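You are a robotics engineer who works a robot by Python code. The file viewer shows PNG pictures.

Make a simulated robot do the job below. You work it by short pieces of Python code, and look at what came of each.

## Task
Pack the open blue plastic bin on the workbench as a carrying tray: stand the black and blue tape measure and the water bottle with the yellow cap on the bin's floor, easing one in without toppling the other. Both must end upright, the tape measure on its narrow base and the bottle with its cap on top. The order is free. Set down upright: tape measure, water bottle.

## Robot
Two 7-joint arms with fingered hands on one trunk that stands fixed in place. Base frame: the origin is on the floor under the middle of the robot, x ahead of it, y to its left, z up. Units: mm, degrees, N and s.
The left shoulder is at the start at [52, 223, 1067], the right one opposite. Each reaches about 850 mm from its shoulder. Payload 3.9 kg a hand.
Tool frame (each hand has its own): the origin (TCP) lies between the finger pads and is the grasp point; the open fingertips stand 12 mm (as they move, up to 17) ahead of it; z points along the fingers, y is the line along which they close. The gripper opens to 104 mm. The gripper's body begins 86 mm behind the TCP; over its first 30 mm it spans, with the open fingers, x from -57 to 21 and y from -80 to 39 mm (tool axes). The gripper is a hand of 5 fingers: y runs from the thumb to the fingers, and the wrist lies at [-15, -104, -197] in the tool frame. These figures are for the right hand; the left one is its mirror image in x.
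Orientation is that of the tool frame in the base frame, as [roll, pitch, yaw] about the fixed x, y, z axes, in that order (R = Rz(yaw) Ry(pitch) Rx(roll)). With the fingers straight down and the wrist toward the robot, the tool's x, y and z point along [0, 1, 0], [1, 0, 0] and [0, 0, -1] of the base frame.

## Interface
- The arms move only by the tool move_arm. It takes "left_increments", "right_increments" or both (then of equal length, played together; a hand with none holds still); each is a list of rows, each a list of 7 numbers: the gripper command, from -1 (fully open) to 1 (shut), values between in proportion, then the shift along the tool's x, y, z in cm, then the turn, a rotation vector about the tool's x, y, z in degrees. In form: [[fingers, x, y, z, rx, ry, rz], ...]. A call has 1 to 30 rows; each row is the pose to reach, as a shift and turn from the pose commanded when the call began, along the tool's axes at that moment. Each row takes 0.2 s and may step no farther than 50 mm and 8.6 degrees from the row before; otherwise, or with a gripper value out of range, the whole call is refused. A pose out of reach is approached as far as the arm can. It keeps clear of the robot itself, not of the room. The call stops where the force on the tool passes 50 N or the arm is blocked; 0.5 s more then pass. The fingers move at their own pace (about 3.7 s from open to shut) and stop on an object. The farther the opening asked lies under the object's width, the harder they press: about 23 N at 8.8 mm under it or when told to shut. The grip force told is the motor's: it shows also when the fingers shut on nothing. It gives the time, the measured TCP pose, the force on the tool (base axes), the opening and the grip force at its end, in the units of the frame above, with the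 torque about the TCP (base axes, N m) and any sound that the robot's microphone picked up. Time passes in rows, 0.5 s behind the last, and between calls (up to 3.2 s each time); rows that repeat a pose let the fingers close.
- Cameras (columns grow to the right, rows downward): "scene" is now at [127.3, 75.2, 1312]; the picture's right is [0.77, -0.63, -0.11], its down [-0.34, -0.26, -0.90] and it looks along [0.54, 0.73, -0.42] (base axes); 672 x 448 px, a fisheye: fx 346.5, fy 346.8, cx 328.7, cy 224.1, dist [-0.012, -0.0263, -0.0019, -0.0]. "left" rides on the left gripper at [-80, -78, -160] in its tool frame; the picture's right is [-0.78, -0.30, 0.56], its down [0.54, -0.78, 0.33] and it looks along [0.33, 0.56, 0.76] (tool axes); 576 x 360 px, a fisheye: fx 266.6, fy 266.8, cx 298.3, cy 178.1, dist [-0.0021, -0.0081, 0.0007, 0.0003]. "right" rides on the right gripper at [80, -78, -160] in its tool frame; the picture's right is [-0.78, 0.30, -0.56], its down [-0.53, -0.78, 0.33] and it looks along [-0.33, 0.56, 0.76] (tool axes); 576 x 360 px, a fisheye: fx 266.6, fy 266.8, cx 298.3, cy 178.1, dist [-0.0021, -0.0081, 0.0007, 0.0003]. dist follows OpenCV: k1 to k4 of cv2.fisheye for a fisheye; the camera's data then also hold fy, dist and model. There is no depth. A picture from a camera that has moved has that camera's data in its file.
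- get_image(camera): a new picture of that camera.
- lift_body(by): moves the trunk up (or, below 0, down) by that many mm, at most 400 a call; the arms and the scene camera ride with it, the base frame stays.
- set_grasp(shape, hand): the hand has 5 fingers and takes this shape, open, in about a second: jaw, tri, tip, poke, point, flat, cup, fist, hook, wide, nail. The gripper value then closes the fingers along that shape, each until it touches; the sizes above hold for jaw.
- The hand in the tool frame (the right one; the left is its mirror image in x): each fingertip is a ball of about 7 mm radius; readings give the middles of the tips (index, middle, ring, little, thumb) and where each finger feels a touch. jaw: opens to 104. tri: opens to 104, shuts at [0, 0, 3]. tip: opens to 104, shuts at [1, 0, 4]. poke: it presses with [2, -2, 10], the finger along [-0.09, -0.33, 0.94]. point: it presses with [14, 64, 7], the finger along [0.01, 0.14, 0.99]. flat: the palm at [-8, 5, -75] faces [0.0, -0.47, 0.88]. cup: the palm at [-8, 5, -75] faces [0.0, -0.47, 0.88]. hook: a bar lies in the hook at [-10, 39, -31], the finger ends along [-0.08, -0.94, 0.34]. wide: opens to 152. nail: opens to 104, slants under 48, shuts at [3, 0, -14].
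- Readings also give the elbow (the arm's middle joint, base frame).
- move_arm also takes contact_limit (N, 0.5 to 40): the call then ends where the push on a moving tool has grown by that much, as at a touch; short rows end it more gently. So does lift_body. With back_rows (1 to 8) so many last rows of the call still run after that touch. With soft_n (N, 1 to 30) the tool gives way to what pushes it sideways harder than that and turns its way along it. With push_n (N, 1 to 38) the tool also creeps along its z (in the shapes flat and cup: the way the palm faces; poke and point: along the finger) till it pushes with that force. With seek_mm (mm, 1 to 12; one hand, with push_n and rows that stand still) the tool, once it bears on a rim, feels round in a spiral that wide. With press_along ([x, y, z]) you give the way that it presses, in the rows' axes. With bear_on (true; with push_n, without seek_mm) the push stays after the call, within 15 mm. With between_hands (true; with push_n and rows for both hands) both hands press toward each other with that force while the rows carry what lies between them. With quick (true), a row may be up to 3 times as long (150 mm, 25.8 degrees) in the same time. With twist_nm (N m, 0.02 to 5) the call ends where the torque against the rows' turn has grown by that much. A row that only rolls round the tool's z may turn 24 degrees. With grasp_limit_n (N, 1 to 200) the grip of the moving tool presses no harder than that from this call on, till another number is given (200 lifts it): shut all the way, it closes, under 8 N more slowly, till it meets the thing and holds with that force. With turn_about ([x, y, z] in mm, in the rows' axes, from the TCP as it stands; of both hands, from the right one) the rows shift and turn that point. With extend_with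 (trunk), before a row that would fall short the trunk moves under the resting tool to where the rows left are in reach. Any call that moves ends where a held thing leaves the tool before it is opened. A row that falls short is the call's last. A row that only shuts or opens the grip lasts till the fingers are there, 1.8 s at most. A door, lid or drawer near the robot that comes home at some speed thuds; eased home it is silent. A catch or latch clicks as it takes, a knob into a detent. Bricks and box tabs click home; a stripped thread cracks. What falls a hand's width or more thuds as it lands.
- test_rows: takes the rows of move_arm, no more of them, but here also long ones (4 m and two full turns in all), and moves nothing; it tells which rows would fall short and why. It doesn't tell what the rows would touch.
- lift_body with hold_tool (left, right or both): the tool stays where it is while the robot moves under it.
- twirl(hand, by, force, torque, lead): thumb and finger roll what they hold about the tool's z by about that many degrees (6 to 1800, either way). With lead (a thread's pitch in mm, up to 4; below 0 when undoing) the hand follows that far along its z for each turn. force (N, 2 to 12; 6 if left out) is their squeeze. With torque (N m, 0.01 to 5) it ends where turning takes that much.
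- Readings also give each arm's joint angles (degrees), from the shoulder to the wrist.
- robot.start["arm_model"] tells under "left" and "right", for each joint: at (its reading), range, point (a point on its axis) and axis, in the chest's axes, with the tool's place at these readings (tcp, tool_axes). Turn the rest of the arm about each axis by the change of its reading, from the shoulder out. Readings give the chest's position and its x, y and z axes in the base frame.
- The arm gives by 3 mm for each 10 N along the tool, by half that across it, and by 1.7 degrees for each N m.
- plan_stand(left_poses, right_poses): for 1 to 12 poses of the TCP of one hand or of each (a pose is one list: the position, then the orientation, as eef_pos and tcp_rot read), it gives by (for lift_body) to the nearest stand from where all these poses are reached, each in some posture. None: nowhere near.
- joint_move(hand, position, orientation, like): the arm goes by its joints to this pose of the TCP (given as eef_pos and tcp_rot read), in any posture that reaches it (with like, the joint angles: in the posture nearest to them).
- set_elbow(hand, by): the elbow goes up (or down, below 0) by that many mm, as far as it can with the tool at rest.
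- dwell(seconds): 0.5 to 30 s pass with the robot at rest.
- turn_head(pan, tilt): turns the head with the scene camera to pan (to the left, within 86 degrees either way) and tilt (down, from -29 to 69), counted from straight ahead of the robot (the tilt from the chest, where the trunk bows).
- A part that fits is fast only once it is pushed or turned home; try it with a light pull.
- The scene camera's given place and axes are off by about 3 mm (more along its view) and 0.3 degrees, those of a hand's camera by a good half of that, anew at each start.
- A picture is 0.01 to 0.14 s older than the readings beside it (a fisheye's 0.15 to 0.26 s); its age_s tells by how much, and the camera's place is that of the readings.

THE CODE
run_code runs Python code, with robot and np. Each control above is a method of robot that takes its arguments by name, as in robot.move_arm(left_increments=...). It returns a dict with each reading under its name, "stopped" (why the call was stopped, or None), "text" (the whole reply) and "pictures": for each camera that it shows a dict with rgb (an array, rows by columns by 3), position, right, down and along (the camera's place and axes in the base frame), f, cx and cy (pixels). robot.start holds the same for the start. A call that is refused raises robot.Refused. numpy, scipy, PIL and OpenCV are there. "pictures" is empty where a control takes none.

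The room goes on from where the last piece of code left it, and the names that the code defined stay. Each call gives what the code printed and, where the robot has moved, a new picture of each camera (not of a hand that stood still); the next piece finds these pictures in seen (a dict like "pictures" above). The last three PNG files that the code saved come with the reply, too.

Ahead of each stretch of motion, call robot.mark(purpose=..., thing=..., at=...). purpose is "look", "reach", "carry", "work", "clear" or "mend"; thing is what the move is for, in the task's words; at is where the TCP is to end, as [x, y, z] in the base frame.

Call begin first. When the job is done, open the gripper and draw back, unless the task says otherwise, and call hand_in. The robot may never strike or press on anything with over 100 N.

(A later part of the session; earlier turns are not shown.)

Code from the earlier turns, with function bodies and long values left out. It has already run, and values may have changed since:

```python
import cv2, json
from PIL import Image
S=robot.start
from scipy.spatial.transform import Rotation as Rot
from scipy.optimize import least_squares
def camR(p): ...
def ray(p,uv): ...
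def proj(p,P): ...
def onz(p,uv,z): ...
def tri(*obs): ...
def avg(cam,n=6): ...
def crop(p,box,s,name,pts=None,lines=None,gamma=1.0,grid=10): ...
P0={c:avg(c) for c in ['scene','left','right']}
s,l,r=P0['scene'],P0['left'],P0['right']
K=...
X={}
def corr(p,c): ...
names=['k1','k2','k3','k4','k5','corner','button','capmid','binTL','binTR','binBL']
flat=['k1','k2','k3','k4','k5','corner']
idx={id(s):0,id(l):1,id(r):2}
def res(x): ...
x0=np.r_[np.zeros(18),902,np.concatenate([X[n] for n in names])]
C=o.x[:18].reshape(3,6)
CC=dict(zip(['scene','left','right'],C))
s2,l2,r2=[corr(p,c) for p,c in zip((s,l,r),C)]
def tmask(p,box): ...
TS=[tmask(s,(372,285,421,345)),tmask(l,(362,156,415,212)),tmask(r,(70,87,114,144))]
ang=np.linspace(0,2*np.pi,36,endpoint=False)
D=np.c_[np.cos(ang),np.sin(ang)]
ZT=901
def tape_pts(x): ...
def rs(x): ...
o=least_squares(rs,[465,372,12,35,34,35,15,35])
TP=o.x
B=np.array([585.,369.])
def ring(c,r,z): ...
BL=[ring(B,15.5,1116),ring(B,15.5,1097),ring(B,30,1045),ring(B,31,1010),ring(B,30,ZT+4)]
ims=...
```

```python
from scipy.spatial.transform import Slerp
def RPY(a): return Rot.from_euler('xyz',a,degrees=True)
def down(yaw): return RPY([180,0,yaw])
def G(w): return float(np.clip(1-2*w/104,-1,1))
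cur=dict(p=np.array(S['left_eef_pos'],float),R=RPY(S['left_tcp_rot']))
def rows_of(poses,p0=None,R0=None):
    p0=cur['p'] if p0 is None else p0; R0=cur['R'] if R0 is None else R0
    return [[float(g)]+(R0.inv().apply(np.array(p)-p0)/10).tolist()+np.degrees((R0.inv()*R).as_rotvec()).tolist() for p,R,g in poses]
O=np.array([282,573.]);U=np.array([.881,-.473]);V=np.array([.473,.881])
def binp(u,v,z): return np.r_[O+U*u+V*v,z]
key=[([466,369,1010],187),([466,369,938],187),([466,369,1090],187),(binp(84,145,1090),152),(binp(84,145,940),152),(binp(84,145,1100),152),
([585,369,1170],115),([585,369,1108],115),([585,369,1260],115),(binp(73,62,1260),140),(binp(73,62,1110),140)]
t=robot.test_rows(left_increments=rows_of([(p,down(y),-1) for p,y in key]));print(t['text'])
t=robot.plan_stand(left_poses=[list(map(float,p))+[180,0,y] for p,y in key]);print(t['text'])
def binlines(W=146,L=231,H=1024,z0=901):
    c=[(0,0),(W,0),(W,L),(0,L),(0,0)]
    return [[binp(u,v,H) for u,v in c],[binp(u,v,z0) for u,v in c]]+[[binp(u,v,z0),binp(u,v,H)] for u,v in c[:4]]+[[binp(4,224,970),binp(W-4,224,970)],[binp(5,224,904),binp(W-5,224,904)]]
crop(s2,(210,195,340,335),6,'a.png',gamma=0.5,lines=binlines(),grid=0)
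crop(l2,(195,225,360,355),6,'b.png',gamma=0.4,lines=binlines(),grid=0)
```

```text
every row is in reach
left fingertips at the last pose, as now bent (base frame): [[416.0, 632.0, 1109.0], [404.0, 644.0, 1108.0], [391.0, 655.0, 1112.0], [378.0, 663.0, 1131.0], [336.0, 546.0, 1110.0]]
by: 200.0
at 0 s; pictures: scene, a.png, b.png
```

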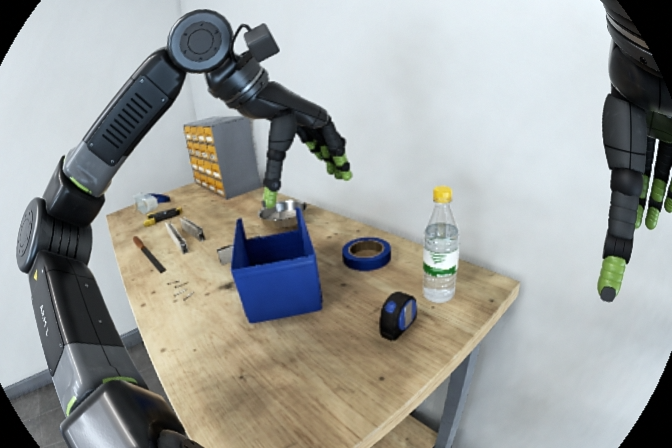

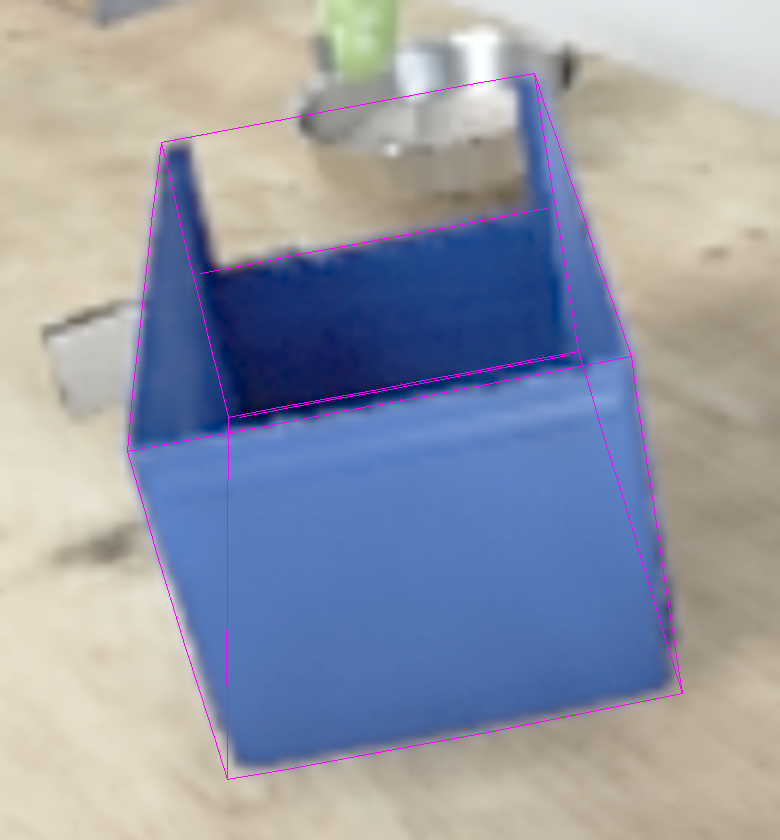

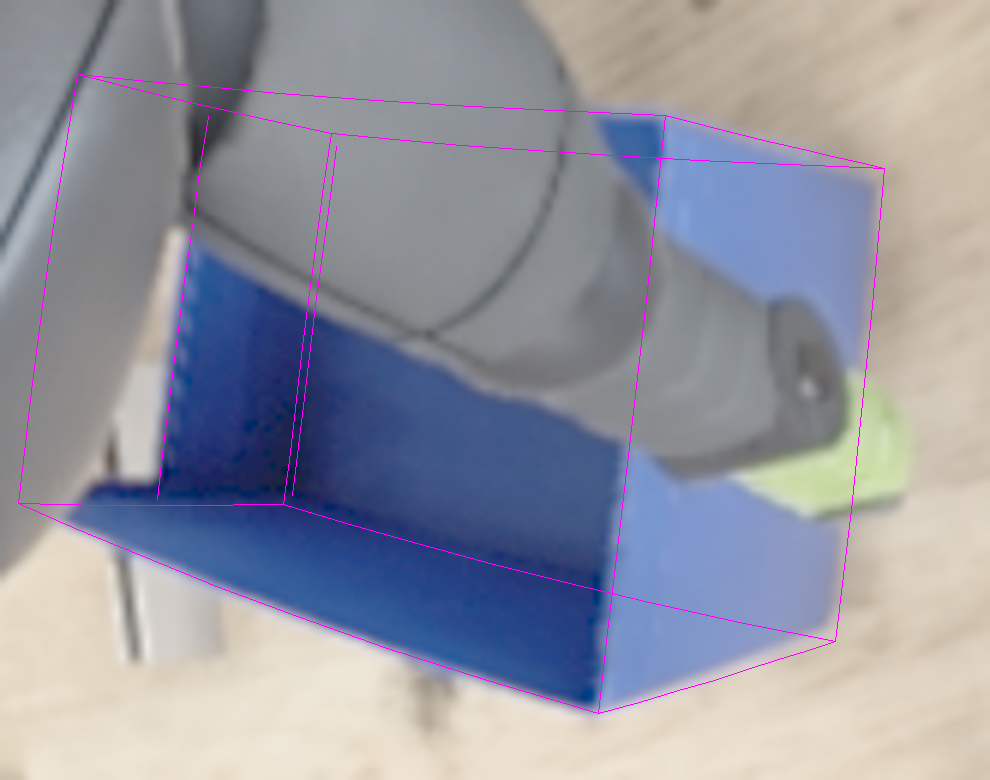

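```python
AM=S['arm_model']['left']
q0=np.array(AM['at']);PT=np.array(AM['point']);AX=np.array(AM['axis']);AX/=np.linalg.norm(AX,axis=1)[:,None];RG=np.array(AM['range'])
chp=np.array(S['chest position']);chR=np.array(S['chest axes']).T
def fk(q,dz=0):
    R=np.eye(3);t=np.zeros(3);pts=[]
    for i in range(7):
        pts.append(R@PT[i]+t)
        Ri=Rot.from_rotvec(AX[i]*np.radians(q[i]-q0[i])).as_matrix()
        t=R@(PT[i]-Ri@PT[i])+t;R=R@Ri
    w=lambda p: chR@p+chp+[0,0,dz]
    return w(R@np.array(AM['tcp'])+t),Rot.from_matrix(chR@R@np.array(AM['tool_axes']).T),[w(p) for p in pts]
def ik(p,R,qs,dz=0,wt=0.02):
    f=lambda q:np.r_[(lambda a:np.r_[a[0]-p,np.degrees((a[1]*R.inv()).as_rotvec())*3])(fk(q,dz)),(q-qs)*wt]
    o=least_squares(f,np.clip(qs,RG[:,0]+3.1,RG[:,1]-3.1),bounds=(RG[:,0]+3,RG[:,1]-3));return o.x,np.linalg.norm(o.fun[:6])
print(fk(q0)[0],fk(q0)[2][3])
for dz in (0,120):
    q=q0.copy();print(dz)
    for p,y in key:
        q,e=ik(np.array(p,float),down(y),q,dz);a=fk(q,dz)[2];print(np.array(p),y,q,round(e,1),'elb',a[3],'wr',a[5])
for i,(p,y) in enumerate(key):
    print(i,robot.plan_stand(left_poses=[list(map(float,p))+[180,0,y]])['text'])
```

```text
[ 357.1  416.1 1181.6] [  25.9  522.9 1199.9]
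0
[ 466  369 1010] 187 [-23.9 144.   31.2  99.5 104.6 -96.7 132.3] 0.0 elb [ 209.7  407.8 1287.7] wr [ 463.8  263.6 1207.3]
[466 369 938] 187 [-30.8 143.2  29.3 103.8 100.3 -89.8 139.7] 0.0 elb [ 233.4  412.3 1264.3] wr [ 463.8  263.6 1135.3]
[ 466  369 1090] 187 [ -20.7  144.    37.9   91.2  105.2 -107.6  124.3] 0.0 elb [ 196.6  406.3 1297.8] wr [ 463.8  263.6 1287.3]
[ 424.6  661.  1090. ] 152 [  2.6 110.1  21.6  76.7  76.7 -86.7  52.1] 0.0 elb [  81.2  528.9 1184.2] wr [ 362.3  575.9 1287.3]
[424.6 661.  940. ] 152 [  0.6  88.6  21.8  89.6  56.6 -84.9  58.5] 0.0 elb [  69.1  551.4 1064.4] wr [ 362.3  575.9 1137.3]
[ 424.6  661.  1100. ] 152 [ -2.2 108.4  30.8  75.3  73.5 -90.4  50.4] 0.0 elb [  88.4  531.3 1175.3] wr [ 362.3  575.9 1297.2]
[ 585  369 1170] 115 [-26.6 139.4  51.9  70.   99.8 -79.4  44.4] 0.0 elb [ 209.3  424.8 1272.7] wr [ 484.   338.5 1367.2]
[ 585  369 1108] 115 [-28.4 134.7  49.3  80.3  95.3 -73.7  51.4] 0.0 elb [ 205.4  445.8 1253. ] wr [ 484.   338.5 1305.3]
[ 585  369 1260] 115 [-39.4 144.   89.7  51.2  77.8 -99.6  33.6] 5.7 elb [ 255.7  400.1 1253.5] wr [ 476.3  340.2 1452.4]
[ 375.6  593.1 1260. ] 140 [  -8.6  116.8   65.    66.2   71.6 -112.    32.6] 0.0 elb [ 106.6  507.8 1221.9] wr [ 297.   522.8 1457.2]
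[ 375.6  593.1 1110. ] 140 [ -11.2   94.3   62.    94.9   65.9 -108.5   44. ] 0.0 elb [  73.7  549.  1103.9] wr [ 297.   522.8 1307.3]
120
[ 466  369 1010] 187 [-35.9 144.   27.3 105.1  97.7 -84.4 144.2] 0.0 elb [ 252.3  408.8 1368.6] wr [ 463.8  263.6 1207.3]
[466 369 938] 187 [-46.4 144.   27.8 104.4  91.5 -79.4 150.7] 0.0 elb [ 281.8  408.7 1329.3] wr [ 463.8  263.6 1135.3]
[ 466  369 1090] 187 [-28.3 142.2  31.8 102.3 101.3 -94.3 136.8] 0.0 elb [ 222.9  416.  1390.1] wr [ 463.8  263.6 1287.3]
[ 424.6  661.  1090. ] 152 [  8.6 117.9 -14.   88.2  84.7 -59.7  66.3] 0.0 elb [  69.4  515.5 1336.3] wr [ 362.3  575.9 1287.3]
[424.6 661.  940. ] 152 [ -3.9 104.1 -12.4  90.3  64.3 -52.4  80.8] 0.0 elb [  85.9  542.5 1257. ] wr [ 362.3  575.9 1137.3]
[ 424.6  661.  1100. ] 152 [ 11.2 113.7  -9.8  87.5  80.9 -65.8  64.5] 0.0 elb [  64.1  525.1 1316.5] wr [ 362.3  575.9 1297.2]
[ 585  369 1170] 115 [-20.9 141.8  25.4  87.5 104.6 -55.   55.6] 0.0 elb [ 194.8  419.6 1407.8] wr [ 484.   338.5 1367.2]
[ 585  369 1108] 115 [-24.7 140.9  22.1  92.9  97.4 -48.   63.9] 0.0 elb [ 207.4  424.2 1394.7] wr [ 484.   338.5 1305.3]
[ 585  369 1260] 115 [-19.2 144.   32.5  75.4 111.  -66.8  45.3] 0.0 elb [ 191.2  407.5 1420.2] wr [ 484.   338.5 1457.2]
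[ 375.6  593.1 1260. ] 140 [ 26.  131.8 -11.3  90.5 104.5 -71.7  45.1] 0.0 elb [   4.3  470.7 1398.5] wr [ 297.   522.8 1457.3]
[ 375.6  593.1 1110. ] 140 [ 29.8 125.4 -29.8 107.4  87.7 -55.6  61.9] 0.0 elb [   0.2  496.4 1362.9] wr [ 297.   522.8 1307.3]
0 by: 0.0
1 by: 0.0
2 by: 0.0
3 by: 100.0
4 by: 0.0
5 by: 100.0
6 by: 200.0
7 by: 0.0
8 by: 200.0
9 by: 100.0
10 by: 0.0
at 0 s; pictures: scene
```

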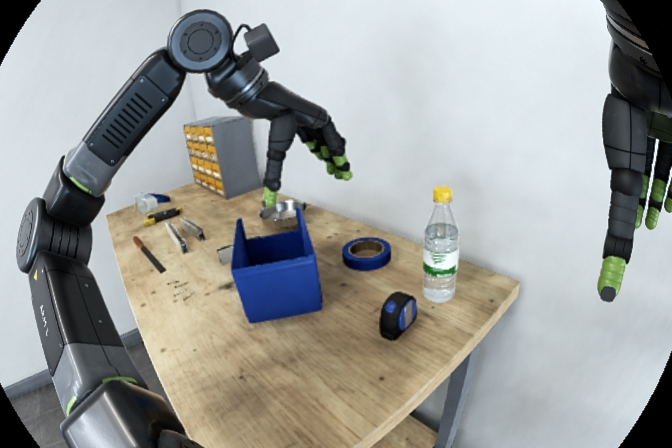

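```python
from math import comb
def ease(n): t=np.arange(1,n+1)/n; return t*t*(3-2*t)
def bez(Ps,t):
    Ps=np.array(Ps,float);n=len(Ps)-1
    return sum(comb(n,i)*t**i*(1-t)**(n-i)*Ps[i] for i in range(n+1))
def show(o):
    for k in ['stopped','time','left_eef_pos','left_tcp_rot','left_ft_force','left_wrist_torque','left_width','left_grasp_force','left_fingertips','left_joint angles','left_elbow']:
        pass
    print('\n'.join(x for x in o['text'].split('\n') if not x.startswith('right_')))
def go(poses,**kw):
    global last
    o=robot.move_arm(left_increments=rows_of(poses),**kw);last=o
    if o['stopped'] is None: cur['p']=np.array(poses[-1][0],float);cur['R']=poses[-1][1]
    else: cur['p']=np.array(o['left_eef_pos'],float);cur['R']=RPY(o['left_tcp_rot'])
    show(o);return o
def curve(ctrl,R1,n,g,rend=1.0):
    sl=Slerp([0,1],Rot.concatenate([cur['R'],R1]))
    return [(bez([cur['p']]+list(ctrl),t),sl(min(1,t/rend)),g) for t in ease(n)]
pre=[469,369,1005]
poses=curve([[440,380,1150],[469,369,1090],pre],down(187),19,G(74))
print(robot.test_rows(left_increments=rows_of(poses))['text'])
robot.mark(purpose='reach',thing='tape measure',at=[469,369,938])
o=go(poses)
```

```text
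every row is in reach
left fingertips at the last pose, as now bent (base frame): [[467.0, 426.0, 1004.0], [450.0, 425.0, 1003.0], [433.0, 424.0, 1007.0], [418.0, 419.0, 1026.0], [475.0, 309.0, 1005.0]]
time: 4.3
left_eef_pos: [468.1, 369.1, 1004.1]
left_tcp_rot: [-180.0, -0.3, -173.2]
left_ft_force: [0.1, 0.2, -0.3]
left_wrist_torque: [-0.01, 0.0, 0.05]
left_width: 76.8
left_grasp_force: 0.1
left_shape: jaw
left_fingertips: [[-5.9, 44.2, 4.6], [10.9, 44.0, 3.5], [27.0, 45.0, -0.2], [42.8, 46.8, -14.3], [0.7, -45.3, 3.4]]
left_joint angles: [-27.2, 140.7, 36.8, 99.7, 101.3, -100.7, 133.7]
left_elbow: [218.4, 420.2, 1272.7]
left joints allow a turn about the tool's z of: [260.0, -50.0]
trunk travel left (down, up): [-190.0, 201.0]
chest position: [13.1, 0.4, 1072.1]
chest axes: [[0.9892, -0.0002, -0.1466], [0.0, 1.0, -0.0016], [0.1466, 0.0015, 0.9892]]
head pan, tilt: [50.9, 19.4]
at 4 s; pictures: scene, left
```

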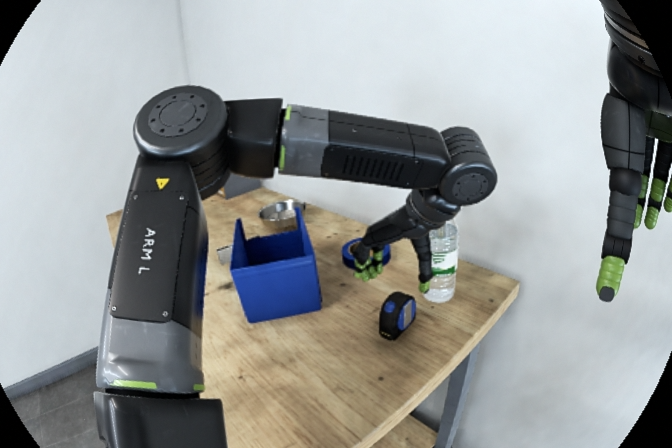

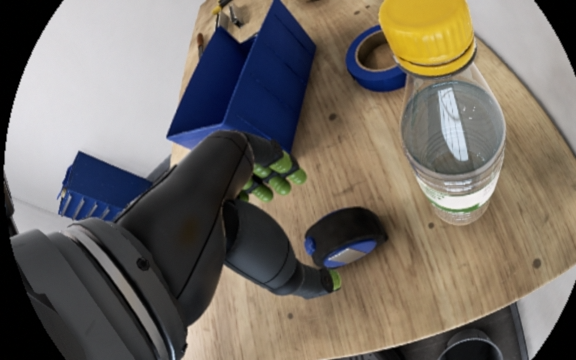

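```python
P1={c:avg(c,4) for c in ['scene','left','right']}
sb,lb,rb=[corr(P1[c],CC[c]) for c in ['scene','left','right']]
print(lb['position'],ray(lb,(100,185)))
crop(lb,(0,0,576,360),2,'a.png',lines=binlines()+BL,pts=np.r_[tape_pts(TP),[[636,274.1,900.3],[550.6,355,900.3],[365.4,310.8,900.3],[492.3,540.5,900.3]]],gamma=.7,grid=0)
crop(lb,(270,160,450,330),6,'b.png',gamma=.6)
crop(rb,(0,0,220,195),5,'c.png',gamma=.7,grid=0)
```

```text
[ 559.6  301.4 1166. ] (array([ 559.6,  301.4, 1166. ]), array([-0.9,  0.5, -0.2]))
at 4 s; pictures: a.png, b.png, c.png
```

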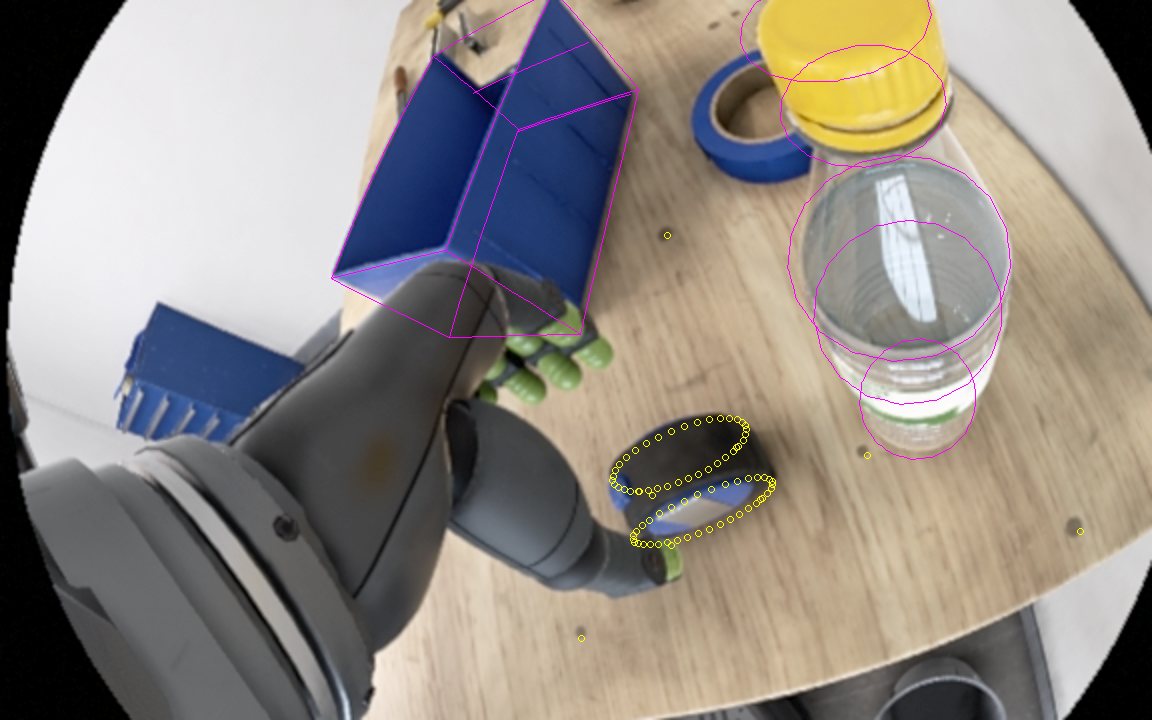

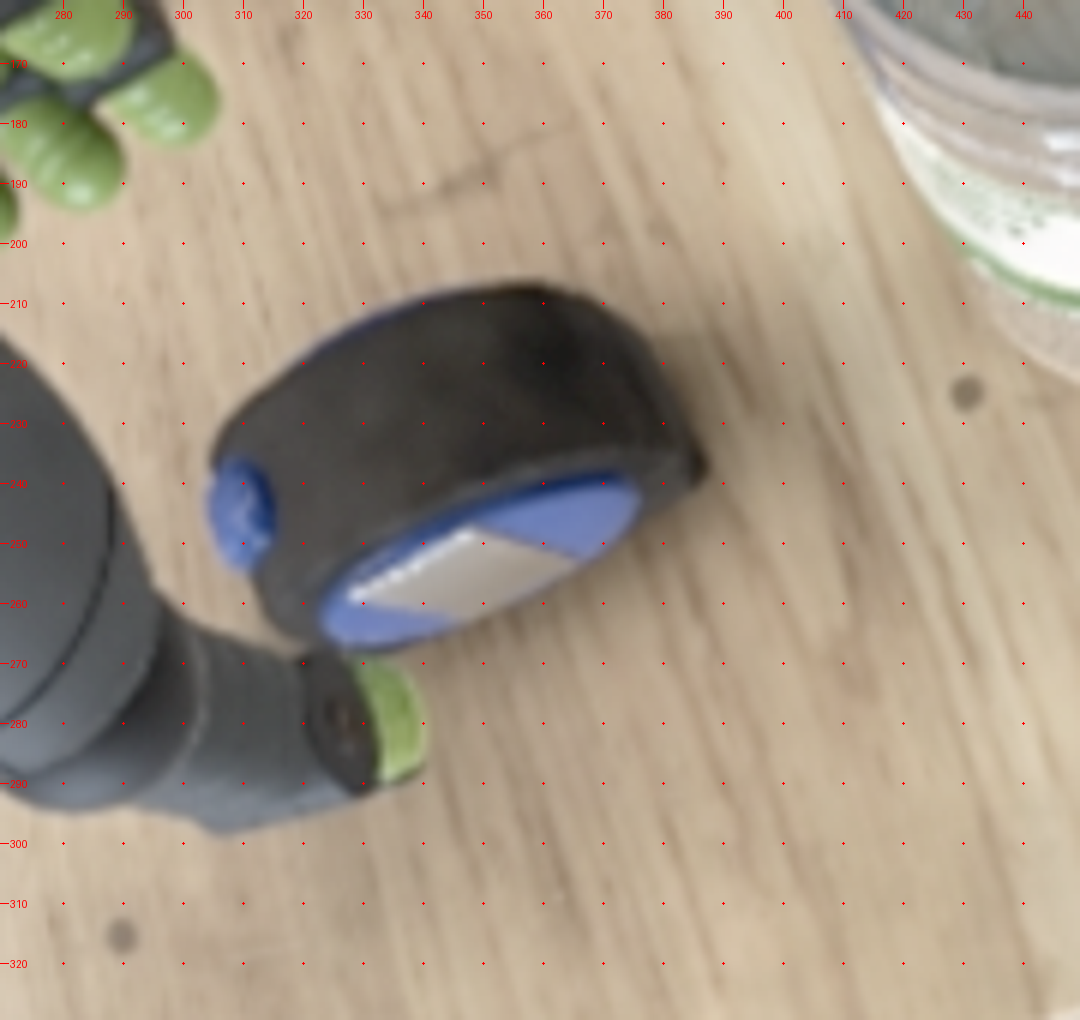

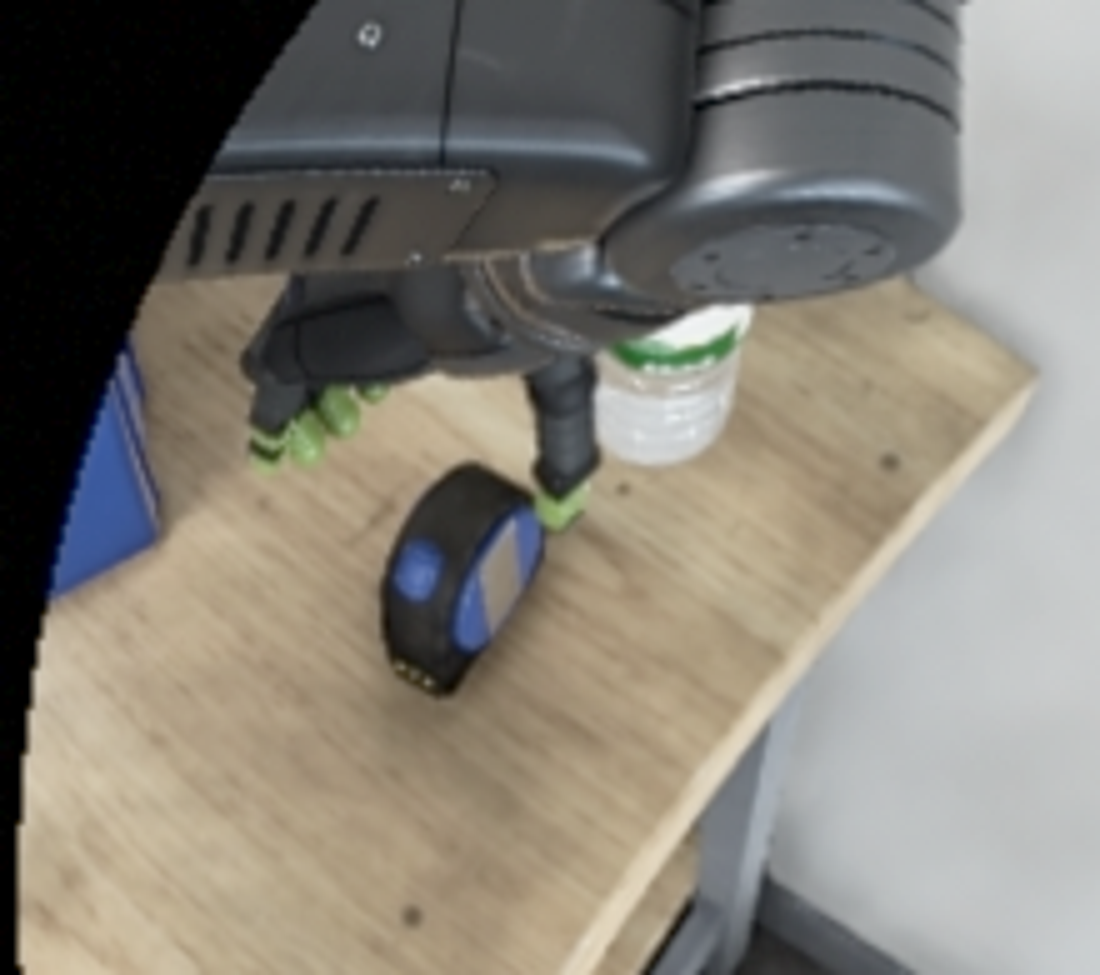

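```python
def blob(p,uv,w=5):
    g=p['rgb'].astype(float).mean(2);u,v=int(round(uv[0])),int(round(uv[1]))
    a=g[v-w:v+w+1,u-w:u+w+1];m=np.clip((np.median(a)+a.min())/2+3-a,0,None)
    yy,xx=np.mgrid[-w:w+1,-w:w+1];return (u+(m*xx).sum()/m.sum(),v+(m*yy).sum()/m.sum())
l1=P1['left']
OBS={n:[(['scene','left','right'][idx[id(p)]],p,(blob(p,uv) if n[0]=='k' else uv)) for p,uv in K[n]] for n in names}
for n,uv in dict(k1=(536.5,263),k2=(430.5,225),k3=(289.8,315.5),k4=(332,117)).items():
    OBS[n].append(('left',l1,blob(l1,uv,7)))
OBS['binTL'].append(('left',l1,(166,138)));OBS['binTR'].append(('left',l1,(224,124.5)))
def BA():
    global CC,ZB,XX
    ns=list(OBS);cn=['scene','left','right']
    def res(x):
        cs=dict(zip(cn,x[:18].reshape(3,6))); z=x[18]; Ps=x[19:].reshape(-1,3);o=[]
        for n,P in zip(ns,Ps):
            for c,p,uv in OBS[n]: o+=list((proj(corr(p,cs[c]),P)[0]-uv)/(0.3 if n[0]=='k' else 0.7))
            if n in flat:o.append((P[2]-z)/0.2)
        o+=list(cs['scene']/[2,2,3,.2,.2,.2])+list(cs['left']/[1.2,1.2,2,.12,.12,.12])+list(cs['right']/[1.2,1.2,2,.12,.12,.12])
        return np.array(o)
    o=least_squares(res,np.r_[np.zeros(18),902,np.concatenate([X[n] for n in ns])])
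    CC=dict(zip(cn,o.x[:18].reshape(3,6)));ZB=o.x[18];XX=dict(zip(ns,o.x[19:].reshape(-1,3)))
    print({k:v.round(2).tolist() for k,v in CC.items()},ZB,o.cost,np.sqrt(np.linalg.inv(o.jac.T@o.jac)[18,18]));print(XX)
BA()
cams=[corr(s,CC['scene']),corr(l,CC['left']),corr(r,CC['right']),corr(l1,CC['left'])]
s2,l2,r2,lb=cams
print('clip top near',tri((s2,(403.7,306.5)),(r2,(95.5,113.5)),(lb,(327.5,259))))
print('clip top far',tri((s2,(411,299)),(r2,(103,104)),(lb,(348.5,247.5))))
print('clip bot near',tri((s2,(404.7,327.5)),(r2,(98.5,126.5)),(lb,(346,263.5))))
print('clip bot far',tri((s2,(411.3,320)),(r2,(104.5,118)),(lb,(366,253))))
# cap fit
def ymask(p,box):
    x0,y0,x1,y1=box
    a=cv2.resize(p['rgb'][y0:y1,x0:x1],None,fx=6,fy=6,interpolation=cv2.INTER_CUBIC).astype(int)
    m=((a[...,1]-a[...,2])>55).astype(np.uint8)
    cs,_=cv2.findContours(m,cv2.RETR_EXTERNAL,cv2.CHAIN_APPROX_NONE)
    c=np.concatenate([c[:,0] for c in cs if cv2.contourArea(c)>1500])
    return (c+.5)/6-.5+[x0,y0]
YS=[ymask(s,(425,178,460,208)),ymask(l,(290,58,330,96)),ymask(r,(128,0,165,18)),ymask(l1,(372,0,480,85))]
def cap_pts(x): return np.array([[x[0]+x[2]*np.cos(b),x[1]+x[2]*np.sin(b),z] for b in ang for z in x[3:5]])
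def rc(x):
    o=[]
    for i,(p,c) in enumerate(zip(cams,YS)):
        d=D if i<2 else D[D[:,1]>=-0.01]
        o+=list(((proj(p,cap_pts(x))@d.T).max(0)-(c@d.T).max(0))*(0.3 if i==3 else 1))
    return o
oc=least_squares(rc,[585,369,15,1097,1116]);CAP=oc.x;print('cap',CAP,np.std(oc.fun))
ZT=ZB
o_=least_squares(rs,TP);print(o_.x,np.std(o_.fun))
```

```text
{'scene': [-0.68, 0.16, -2.28, -0.05, 0.04, 0.07], 'left': [-1.13, 0.88, -4.73, -0.09, -0.15, -0.0], 'right': [-1.19, 1.49, 2.16, -0.15, -0.06, -0.13]} 899.0715706003316 11.813269184637976 1.4887736156595974
{'k1': array([634. , 274.9, 899.1]), 'k2': array([548.8, 356.2, 899.1]), 'k3': array([363.2, 311.8, 899.1]), 'k4': array([490.2, 542.5, 899.1]), 'k5': array([205.2, 465.6, 899.1]), 'corner': array([726.7, 252.9, 899.1]), 'button': array([443.8, 367.4, 961.3]), 'capmid': array([ 584.7,  370.1, 1106.5]), 'binTL': array([ 279.5,  575.8, 1023. ]), 'binTR': array([ 409.2,  505.7, 1021.9]), 'binBL': array([283.3, 573.7, 903.2])}
clip top near (array([458.6, 350.7, 959.6]), [[0.5, 0.4], [-0.0, -0.1], [-0.6, -0.6]])
clip top far (array([480.7, 353.2, 960.1]), [[0.7, 0.4], [-0.4, -0.3], [-0.5, -0.3]])
clip bot near (array([458.2, 348.1, 917.4]), [[0.1, -0.4], [-0.6, 0.3], [0.9, 0.6]])
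clip bot far (array([480.5, 351.8, 915.7]), [[0.3, 0.2], [-0.5, -0.3], [0.2, 0.4]])
cap [ 587.8  370.7   15.  1096.2 1114.4] 0.4089350578564935
[466.7 370.1   6.5  35.7  31.5  33.9  15.   29.2] 0.7396236709113818
at 4 s; pictures: none, as the robot has not moved
```

```python
tg=np.array([469.5,369.3,943])
poses=curve([tg],down(187.3),6,G(58))
o=go(poses+[(tg,down(187.3),1)]*2,grasp_limit_n=15)
```

```text
time: 8.6
left_eef_pos: [468.8, 368.5, 943.8]
left_tcp_rot: [179.9, 0.1, -172.7]
left_ft_force: [0.1, 0.4, -1.4]
left_mean force: [-0.17, -0.06, -0.51]
left_wrist_torque: [-0.03, 0.0, -0.02]
left_width: 24.6
left_grasp_force: 15.4
left_shape: jaw
left_fingertips: [[-5.9, 18.9, 4.7], [11.1, 18.8, 3.6], [28.5, 19.5, 0.2], [43.5, 14.0, -12.4], [-0.2, -22.6, 1.9]]
left_touch: [[-6.3, 14.2, 4.7], [11.3, 14.1, 4.2], [27.1, 13.3, -0.3], -, [0.1, -18.2, 3.2]]
left_joint angles: [-32.5, 140.5, 34.4, 103.5, 98.3, -94.7, 140.1]
left_elbow: [235.9, 424.4, 1253.2]
left joints allow a turn about the tool's z of: [290.0, -50.0]
trunk travel left (down, up): [-190.0, 201.0]
chest position: [13.5, 0.6, 1072.0]
chest axes: [[0.9891, -0.0002, -0.147], [0.0, 1.0, -0.0018], [0.147, 0.0018, 0.9891]]
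head pan, tilt: [50.9, 19.4]
at 9 s; pictures: scene, left
```

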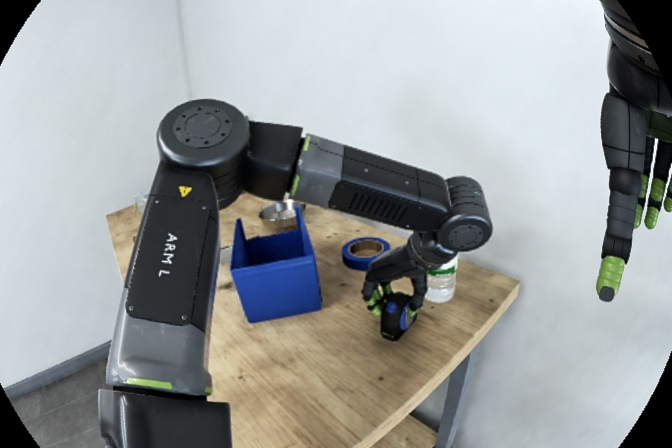

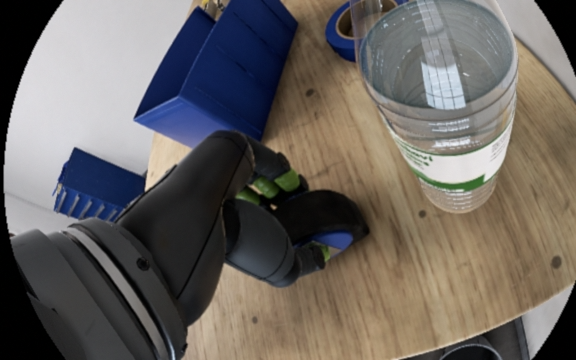

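```python
TP=o_.x
def snap(n=3): return [corr(avg(c,n),CC[c]) for c in ['scene','left','right']]
sg,lg,rg=snap()
grip_p=np.array(last['left_eef_pos']);grip_R=RPY(last['left_tcp_rot'])
tape_tool=grip_R.inv().apply(tape_pts(TP)-grip_p);print(tape_tool.min(0),tape_tool.max(0))
ims=[crop(p,b,6,None,pts=tape_pts(TP),gamma=.6,grid=0) for p,b in zip((sg,lg,rg),[(345,245,445,355),(270,170,380,280),(45,50,145,160)])]
Image.fromarray(np.hstack([np.array(i) for i in ims])).save('a.png')
O=np.array([280.2,574.8])
crop(lg,(100,0,330,170),4,'b.png',lines=binlines(H=1022.5,z0=900),gamma=.6,grid=0)
```

```text
[-34.1 -14.5 -20.3] [37.8 18.  51.3]
at 9 s; pictures: a.png, b.png
```

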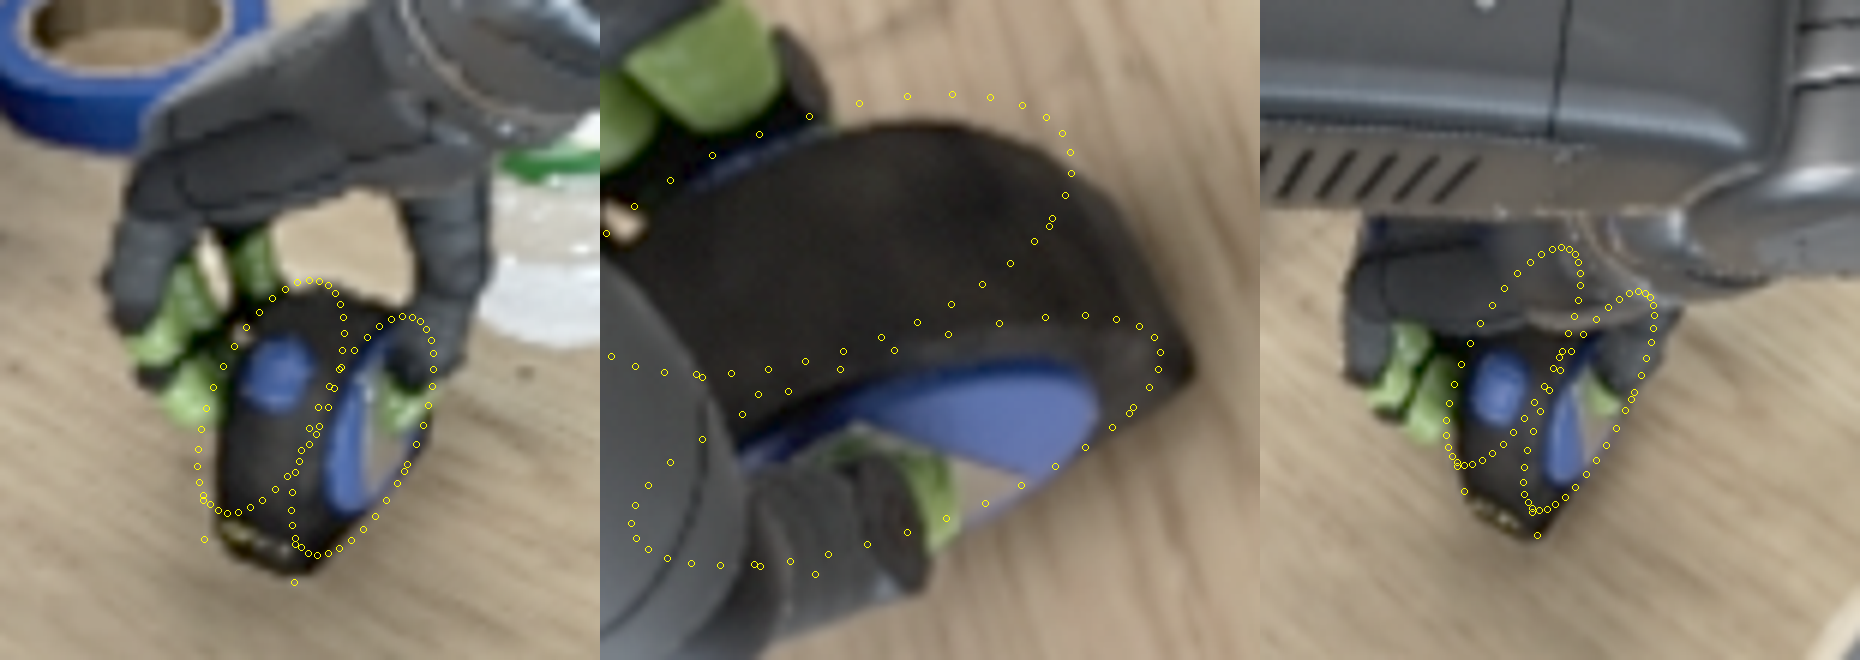

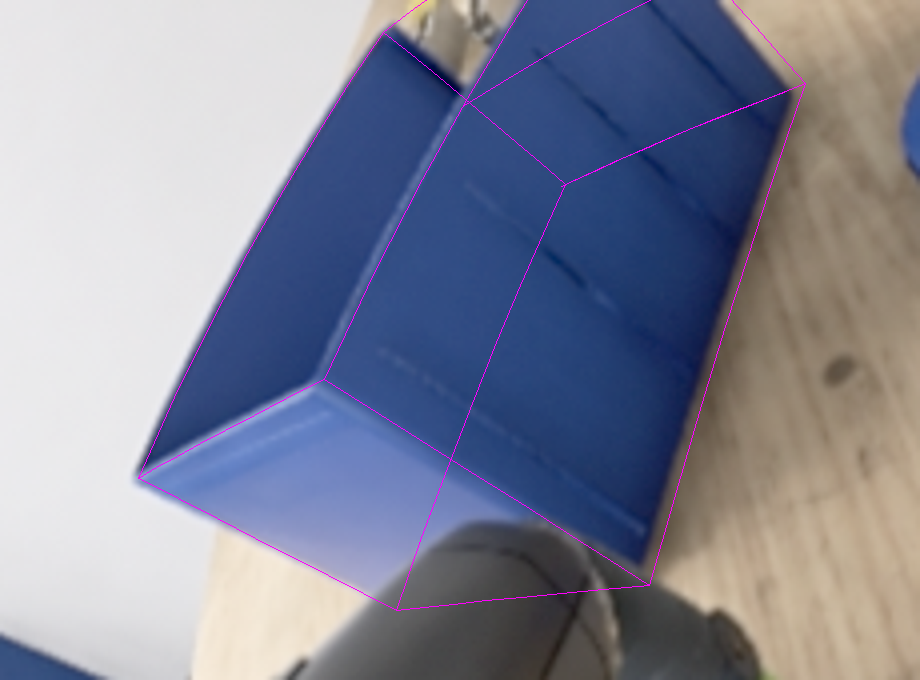

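```python
above=binp(84,148,1078)
poses=curve([[469.5,369.3,1085],[466,372,1140],[440,520,1115],binp(84,148,1135),above],down(151.8),22,1)
for p,R,g in poses:
    T=R.apply(tape_tool)+p;uv=np.c_[(T[:,:2]-O)@U,(T[:,:2]-O)@V]
    print(p,uv.min(0),uv.max(0),round(p[2]-44))
t=robot.test_rows(left_increments=rows_of(poses));print(t['text'])
ok=all((p[2]-44>1040) for p,R,g in poses if -45<(p[:2]-O)@V<100)
if ok and 'every row' in t['text']:
    robot.mark(purpose='carry',thing='tape measure',at=binp(84,148,947).round().tolist())
    o=go(poses)
```

```text
[469.5 369.3 947.2] [ 223.  -124.4] [299.8 -57.9] 903
[469.5 369.3 959.1] [ 222.9 -124.1] [299.8 -58.1] 915
[469.4 369.5 976.8] [ 222.6 -123.5] [299.8 -58.3] 933
[469.1 370.4 998.3] [ 221.9 -122.4] [299.3 -58.1] 954
[ 468.5  372.6 1021.6] [ 220.2 -120. ] [297.9 -57. ] 978
[ 467.4  377.3 1044.6] [ 216.9 -115.5] [294.8 -54. ] 1001
[ 465.7  385.9 1065.7] [ 211.3 -107.9] [289.3 -48.1] 1022
[ 463.1  399.3 1083.6] [202.6 -96.2] [280.8 -38.3] 1040
[ 459.7  418.4 1097.8] [190.6 -79.8] [268.7 -24.1] 1054
[ 455.5  443.2 1108.1] [175.4 -58.7] [253.2  -5.3] 1064
[ 450.7  472.8 1114.7] [157.4 -33.6] [234.9  17.4] 1071
[ 445.6  505.6 1118.3] [137.6  -5.7] [214.8  42.8] 1074
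[ 440.6  539.6 1119.2] [117.5  23.3] [194.   69.1] 1075
[ 436.   572.4 1118. ] [98.4 51.3] [174.2  94.6] 1074
[ 432.1  601.6 1115.1] [81.5 76.5] [156.6 117.3] 1071
[ 429.   625.6 1110.5] [67.9 97.5] [142.1 135.9] 1066
[ 426.8  643.6 1104.6] [ 57.9 113.4] [131.3 149.7] 1061
[ 425.4  655.4 1097.7] [ 51.5 124.1] [124.2 158.5] 1054
[ 424.6  661.9 1090.6] [ 48.1 130.4] [120.1 163.1] 1047
[ 424.3  664.7 1084.2] [ 46.8 133.3] [118.3 164.9] 1040
[ 424.2  665.4 1079.7] [ 46.2 133.6] [118.  165.8] 1036
[ 424.2  665.5 1078. ] [ 46.2 133.5] [118.1 166. ] 1034
every row is in reach
left fingertips at the last pose, as now bent (base frame): [[437.0, 678.0, 1076.0], [422.0, 686.0, 1076.0], [407.0, 694.0, 1080.0], [391.0, 697.0, 1092.0], [412.0, 644.0, 1077.0]]
time: 13.3
left_eef_pos: [422.7, 663.8, 1081.4]
left_tcp_rot: [179.9, -0.2, 152.1]
left_ft_force: [-1.0, 0.3, -3.0]
left_wrist_torque: [-0.02, 0.01, 0.0]
left_width: 23.6
left_grasp_force: 14.3
left_shape: jaw
left_fingertips: [[-5.1, 17.6, 4.5], [11.1, 18.8, 3.6], [26.8, 19.1, 0.7], [43.5, 14.0, -12.4], [0.5, -22.9, 2.7]]
left_touch: [[-5.1, 14.0, 3.8], [11.1, 14.3, 3.8], [26.8, 13.9, -0.5], -, [1.0, -17.8, 2.7]]
left_joint angles: [4.1, 108.4, 21.0, 78.4, 74.9, -87.3, 52.6]
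left_elbow: [76.7, 529.9, 1173.5]
left joints allow a turn about the tool's z of: [100.0, -90.0]
trunk travel left (down, up): [-190.0, 201.0]
chest position: [13.5, 3.5, 1072.1]
chest axes: [[0.9893, -0.0004, -0.1458], [0.0, 1.0, -0.003], [0.1458, 0.003, 0.9893]]
head pan, tilt: [50.9, 19.4]
at 13 s; pictures: scene, left
```

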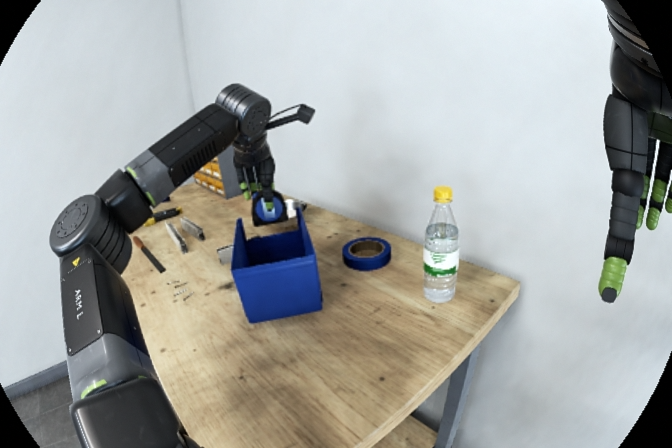

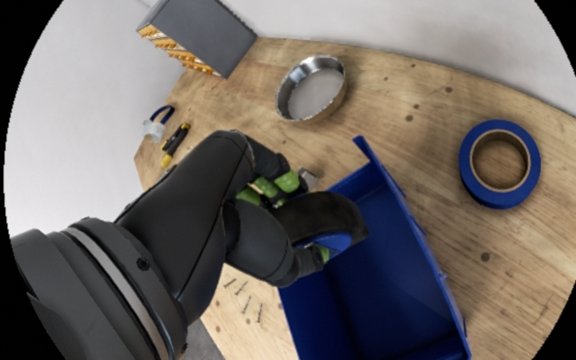

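```python
sa,la,ra=snap()
BLn=binlines(H=1022.5,z0=900)
pn=np.array(last['left_eef_pos']);Rn=RPY(last['left_tcp_rot'])
foot=[binp(u,v,903) for u,v in [(46,130),(120,130),(120,163),(46,163),(46,130)]]
crop(la,(250,120,500,360),4,'a.png',lines=BLn+[foot,ring(binp(73,62,0),32,903)],gamma=.5,grid=0)
crop(sa,(200,90,340,330),5,'b.png',lines=[[binp(5,148,903),binp(5,148,1200)],[binp(141,148,903),binp(141,148,1200)],[binp(5,130,pn[2]-44),binp(141,130,pn[2]-44)]],gamma=.5,grid=0)
```

```text
at 13 s; pictures: a.png, b.png
```

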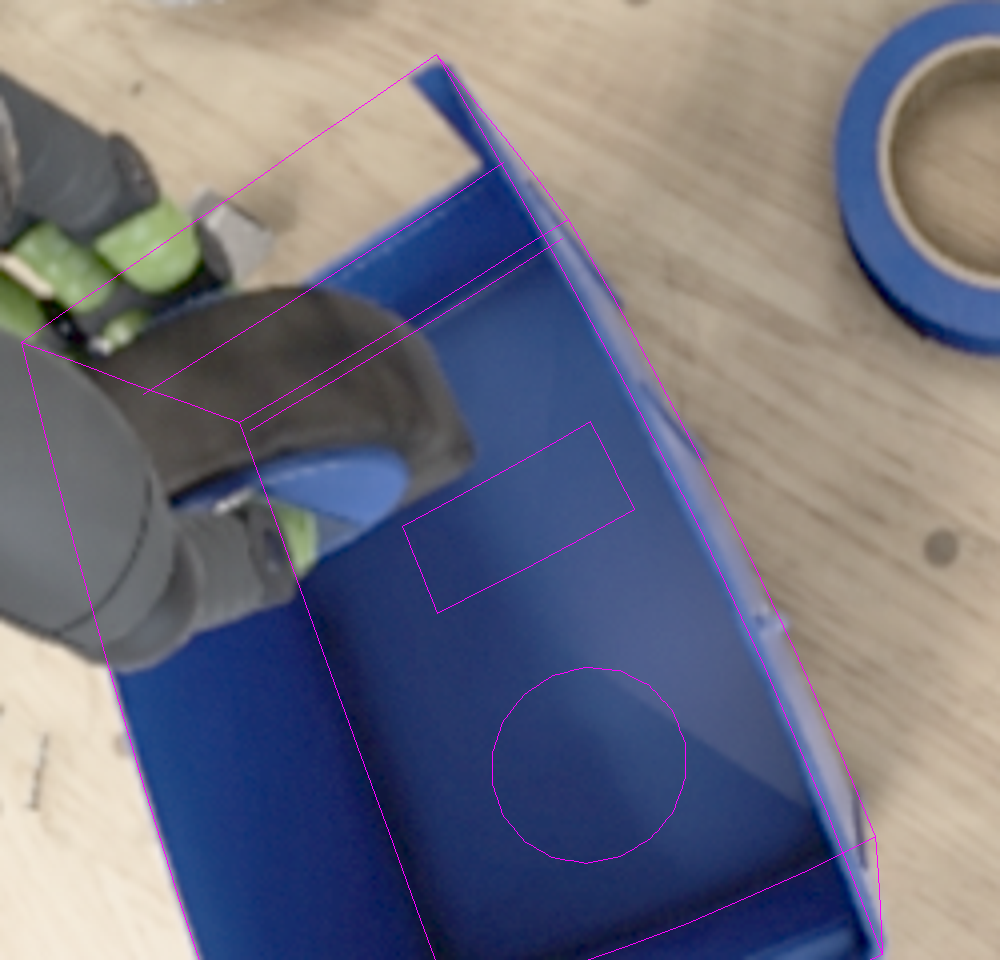

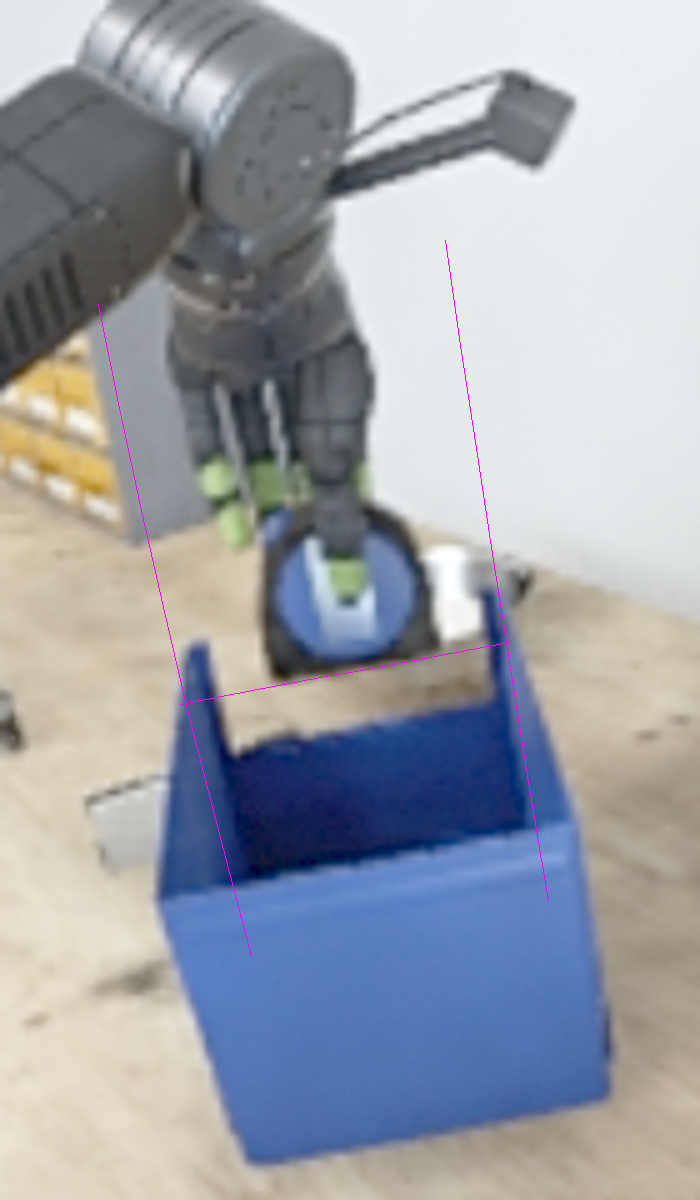

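```python
Rb=down(151.8)
o=go(curve([binp(84,148,966)],Rb,9,1))
if o['stopped'] is None:
    o=go([(binp(84,148,z),Rb,1) for z in np.arange(964,937,-2.)],contact_limit=2.5)
```

```text
time: 15.4
left_eef_pos: [423.6, 663.0, 966.4]
left_tcp_rot: [179.9, -0.2, 152.1]
left_ft_force: [0.7, 0.1, -3.0]
left_wrist_torque: [0.0, -0.01, 0.02]
left_width: 24.1
left_grasp_force: 14.7
left_shape: jaw
left_fingertips: [[-5.1, 17.6, 4.5], [11.1, 18.8, 3.6], [28.1, 18.9, -0.9], [43.5, 14.0, -12.4], [-0.5, -23.0, 3.4]]
left_touch: [[-4.7, 13.6, 3.9], [11.1, 14.2, 2.8], [27.0, 12.8, -0.8], -, [0.2, -18.1, 2.7]]
left_joint angles: [10.2, 92.0, 14.0, 88.8, 59.5, -86.7, 57.6]
left_elbow: [70.5, 550.9, 1084.4]
left joints allow a turn about the tool's z of: [70.0, -100.0]
trunk travel left (down, up): [-190.0, 201.0]
chest position: [13.4, 3.6, 1072.1]
chest axes: [[0.9893, -0.0005, -0.1458], [0.0, 1.0, -0.0032], [0.1458, 0.0032, 0.9893]]
head pan, tilt: [50.9, 19.4]
time: 18.5
left_eef_pos: [422.1, 665.0, 947.6]
left_tcp_rot: [179.9, -0.1, 152.1]
left_ft_force: [0.5, 0.5, -0.9]
left_wrist_torque: [-0.03, -0.07, 0.02]
left_width: 23.7
left_grasp_force: 15.0
left_shape: jaw
left_fingertips: [[-5.1, 17.6, 4.5], [11.1, 18.8, 3.6], [28.1, 18.9, -0.9], [43.5, 14.0, -12.4], [-0.5, -23.0, 3.4]]
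left_touch: [[-5.2, 14.3, 3.8], [11.0, 14.2, 2.4], [27.2, 12.8, -1.3], -, [0.2, -18.3, 2.7]]
left_joint angles: [11.3, 87.1, 14.6, 89.8, 54.8, -88.0, 56.5]
left_elbow: [71.5, 548.2, 1057.7]
left joints allow a turn about the tool's z of: [70.0, -110.0]
trunk travel left (down, up): [-190.0, 201.0]
chest position: [13.2, 3.3, 1072.1]
chest axes: [[0.9893, -0.0004, -0.1456], [0.0, 1.0, -0.0029], [0.1456, 0.0029, 0.9893]]
head pan, tilt: [50.9, 19.4]
stopped in row 13 (left hand): the force on the tool changed by as much as was asked; the commanded pose now lies on the row's line, as far along as the tool got
at 18 s; pictures: scene, left
```

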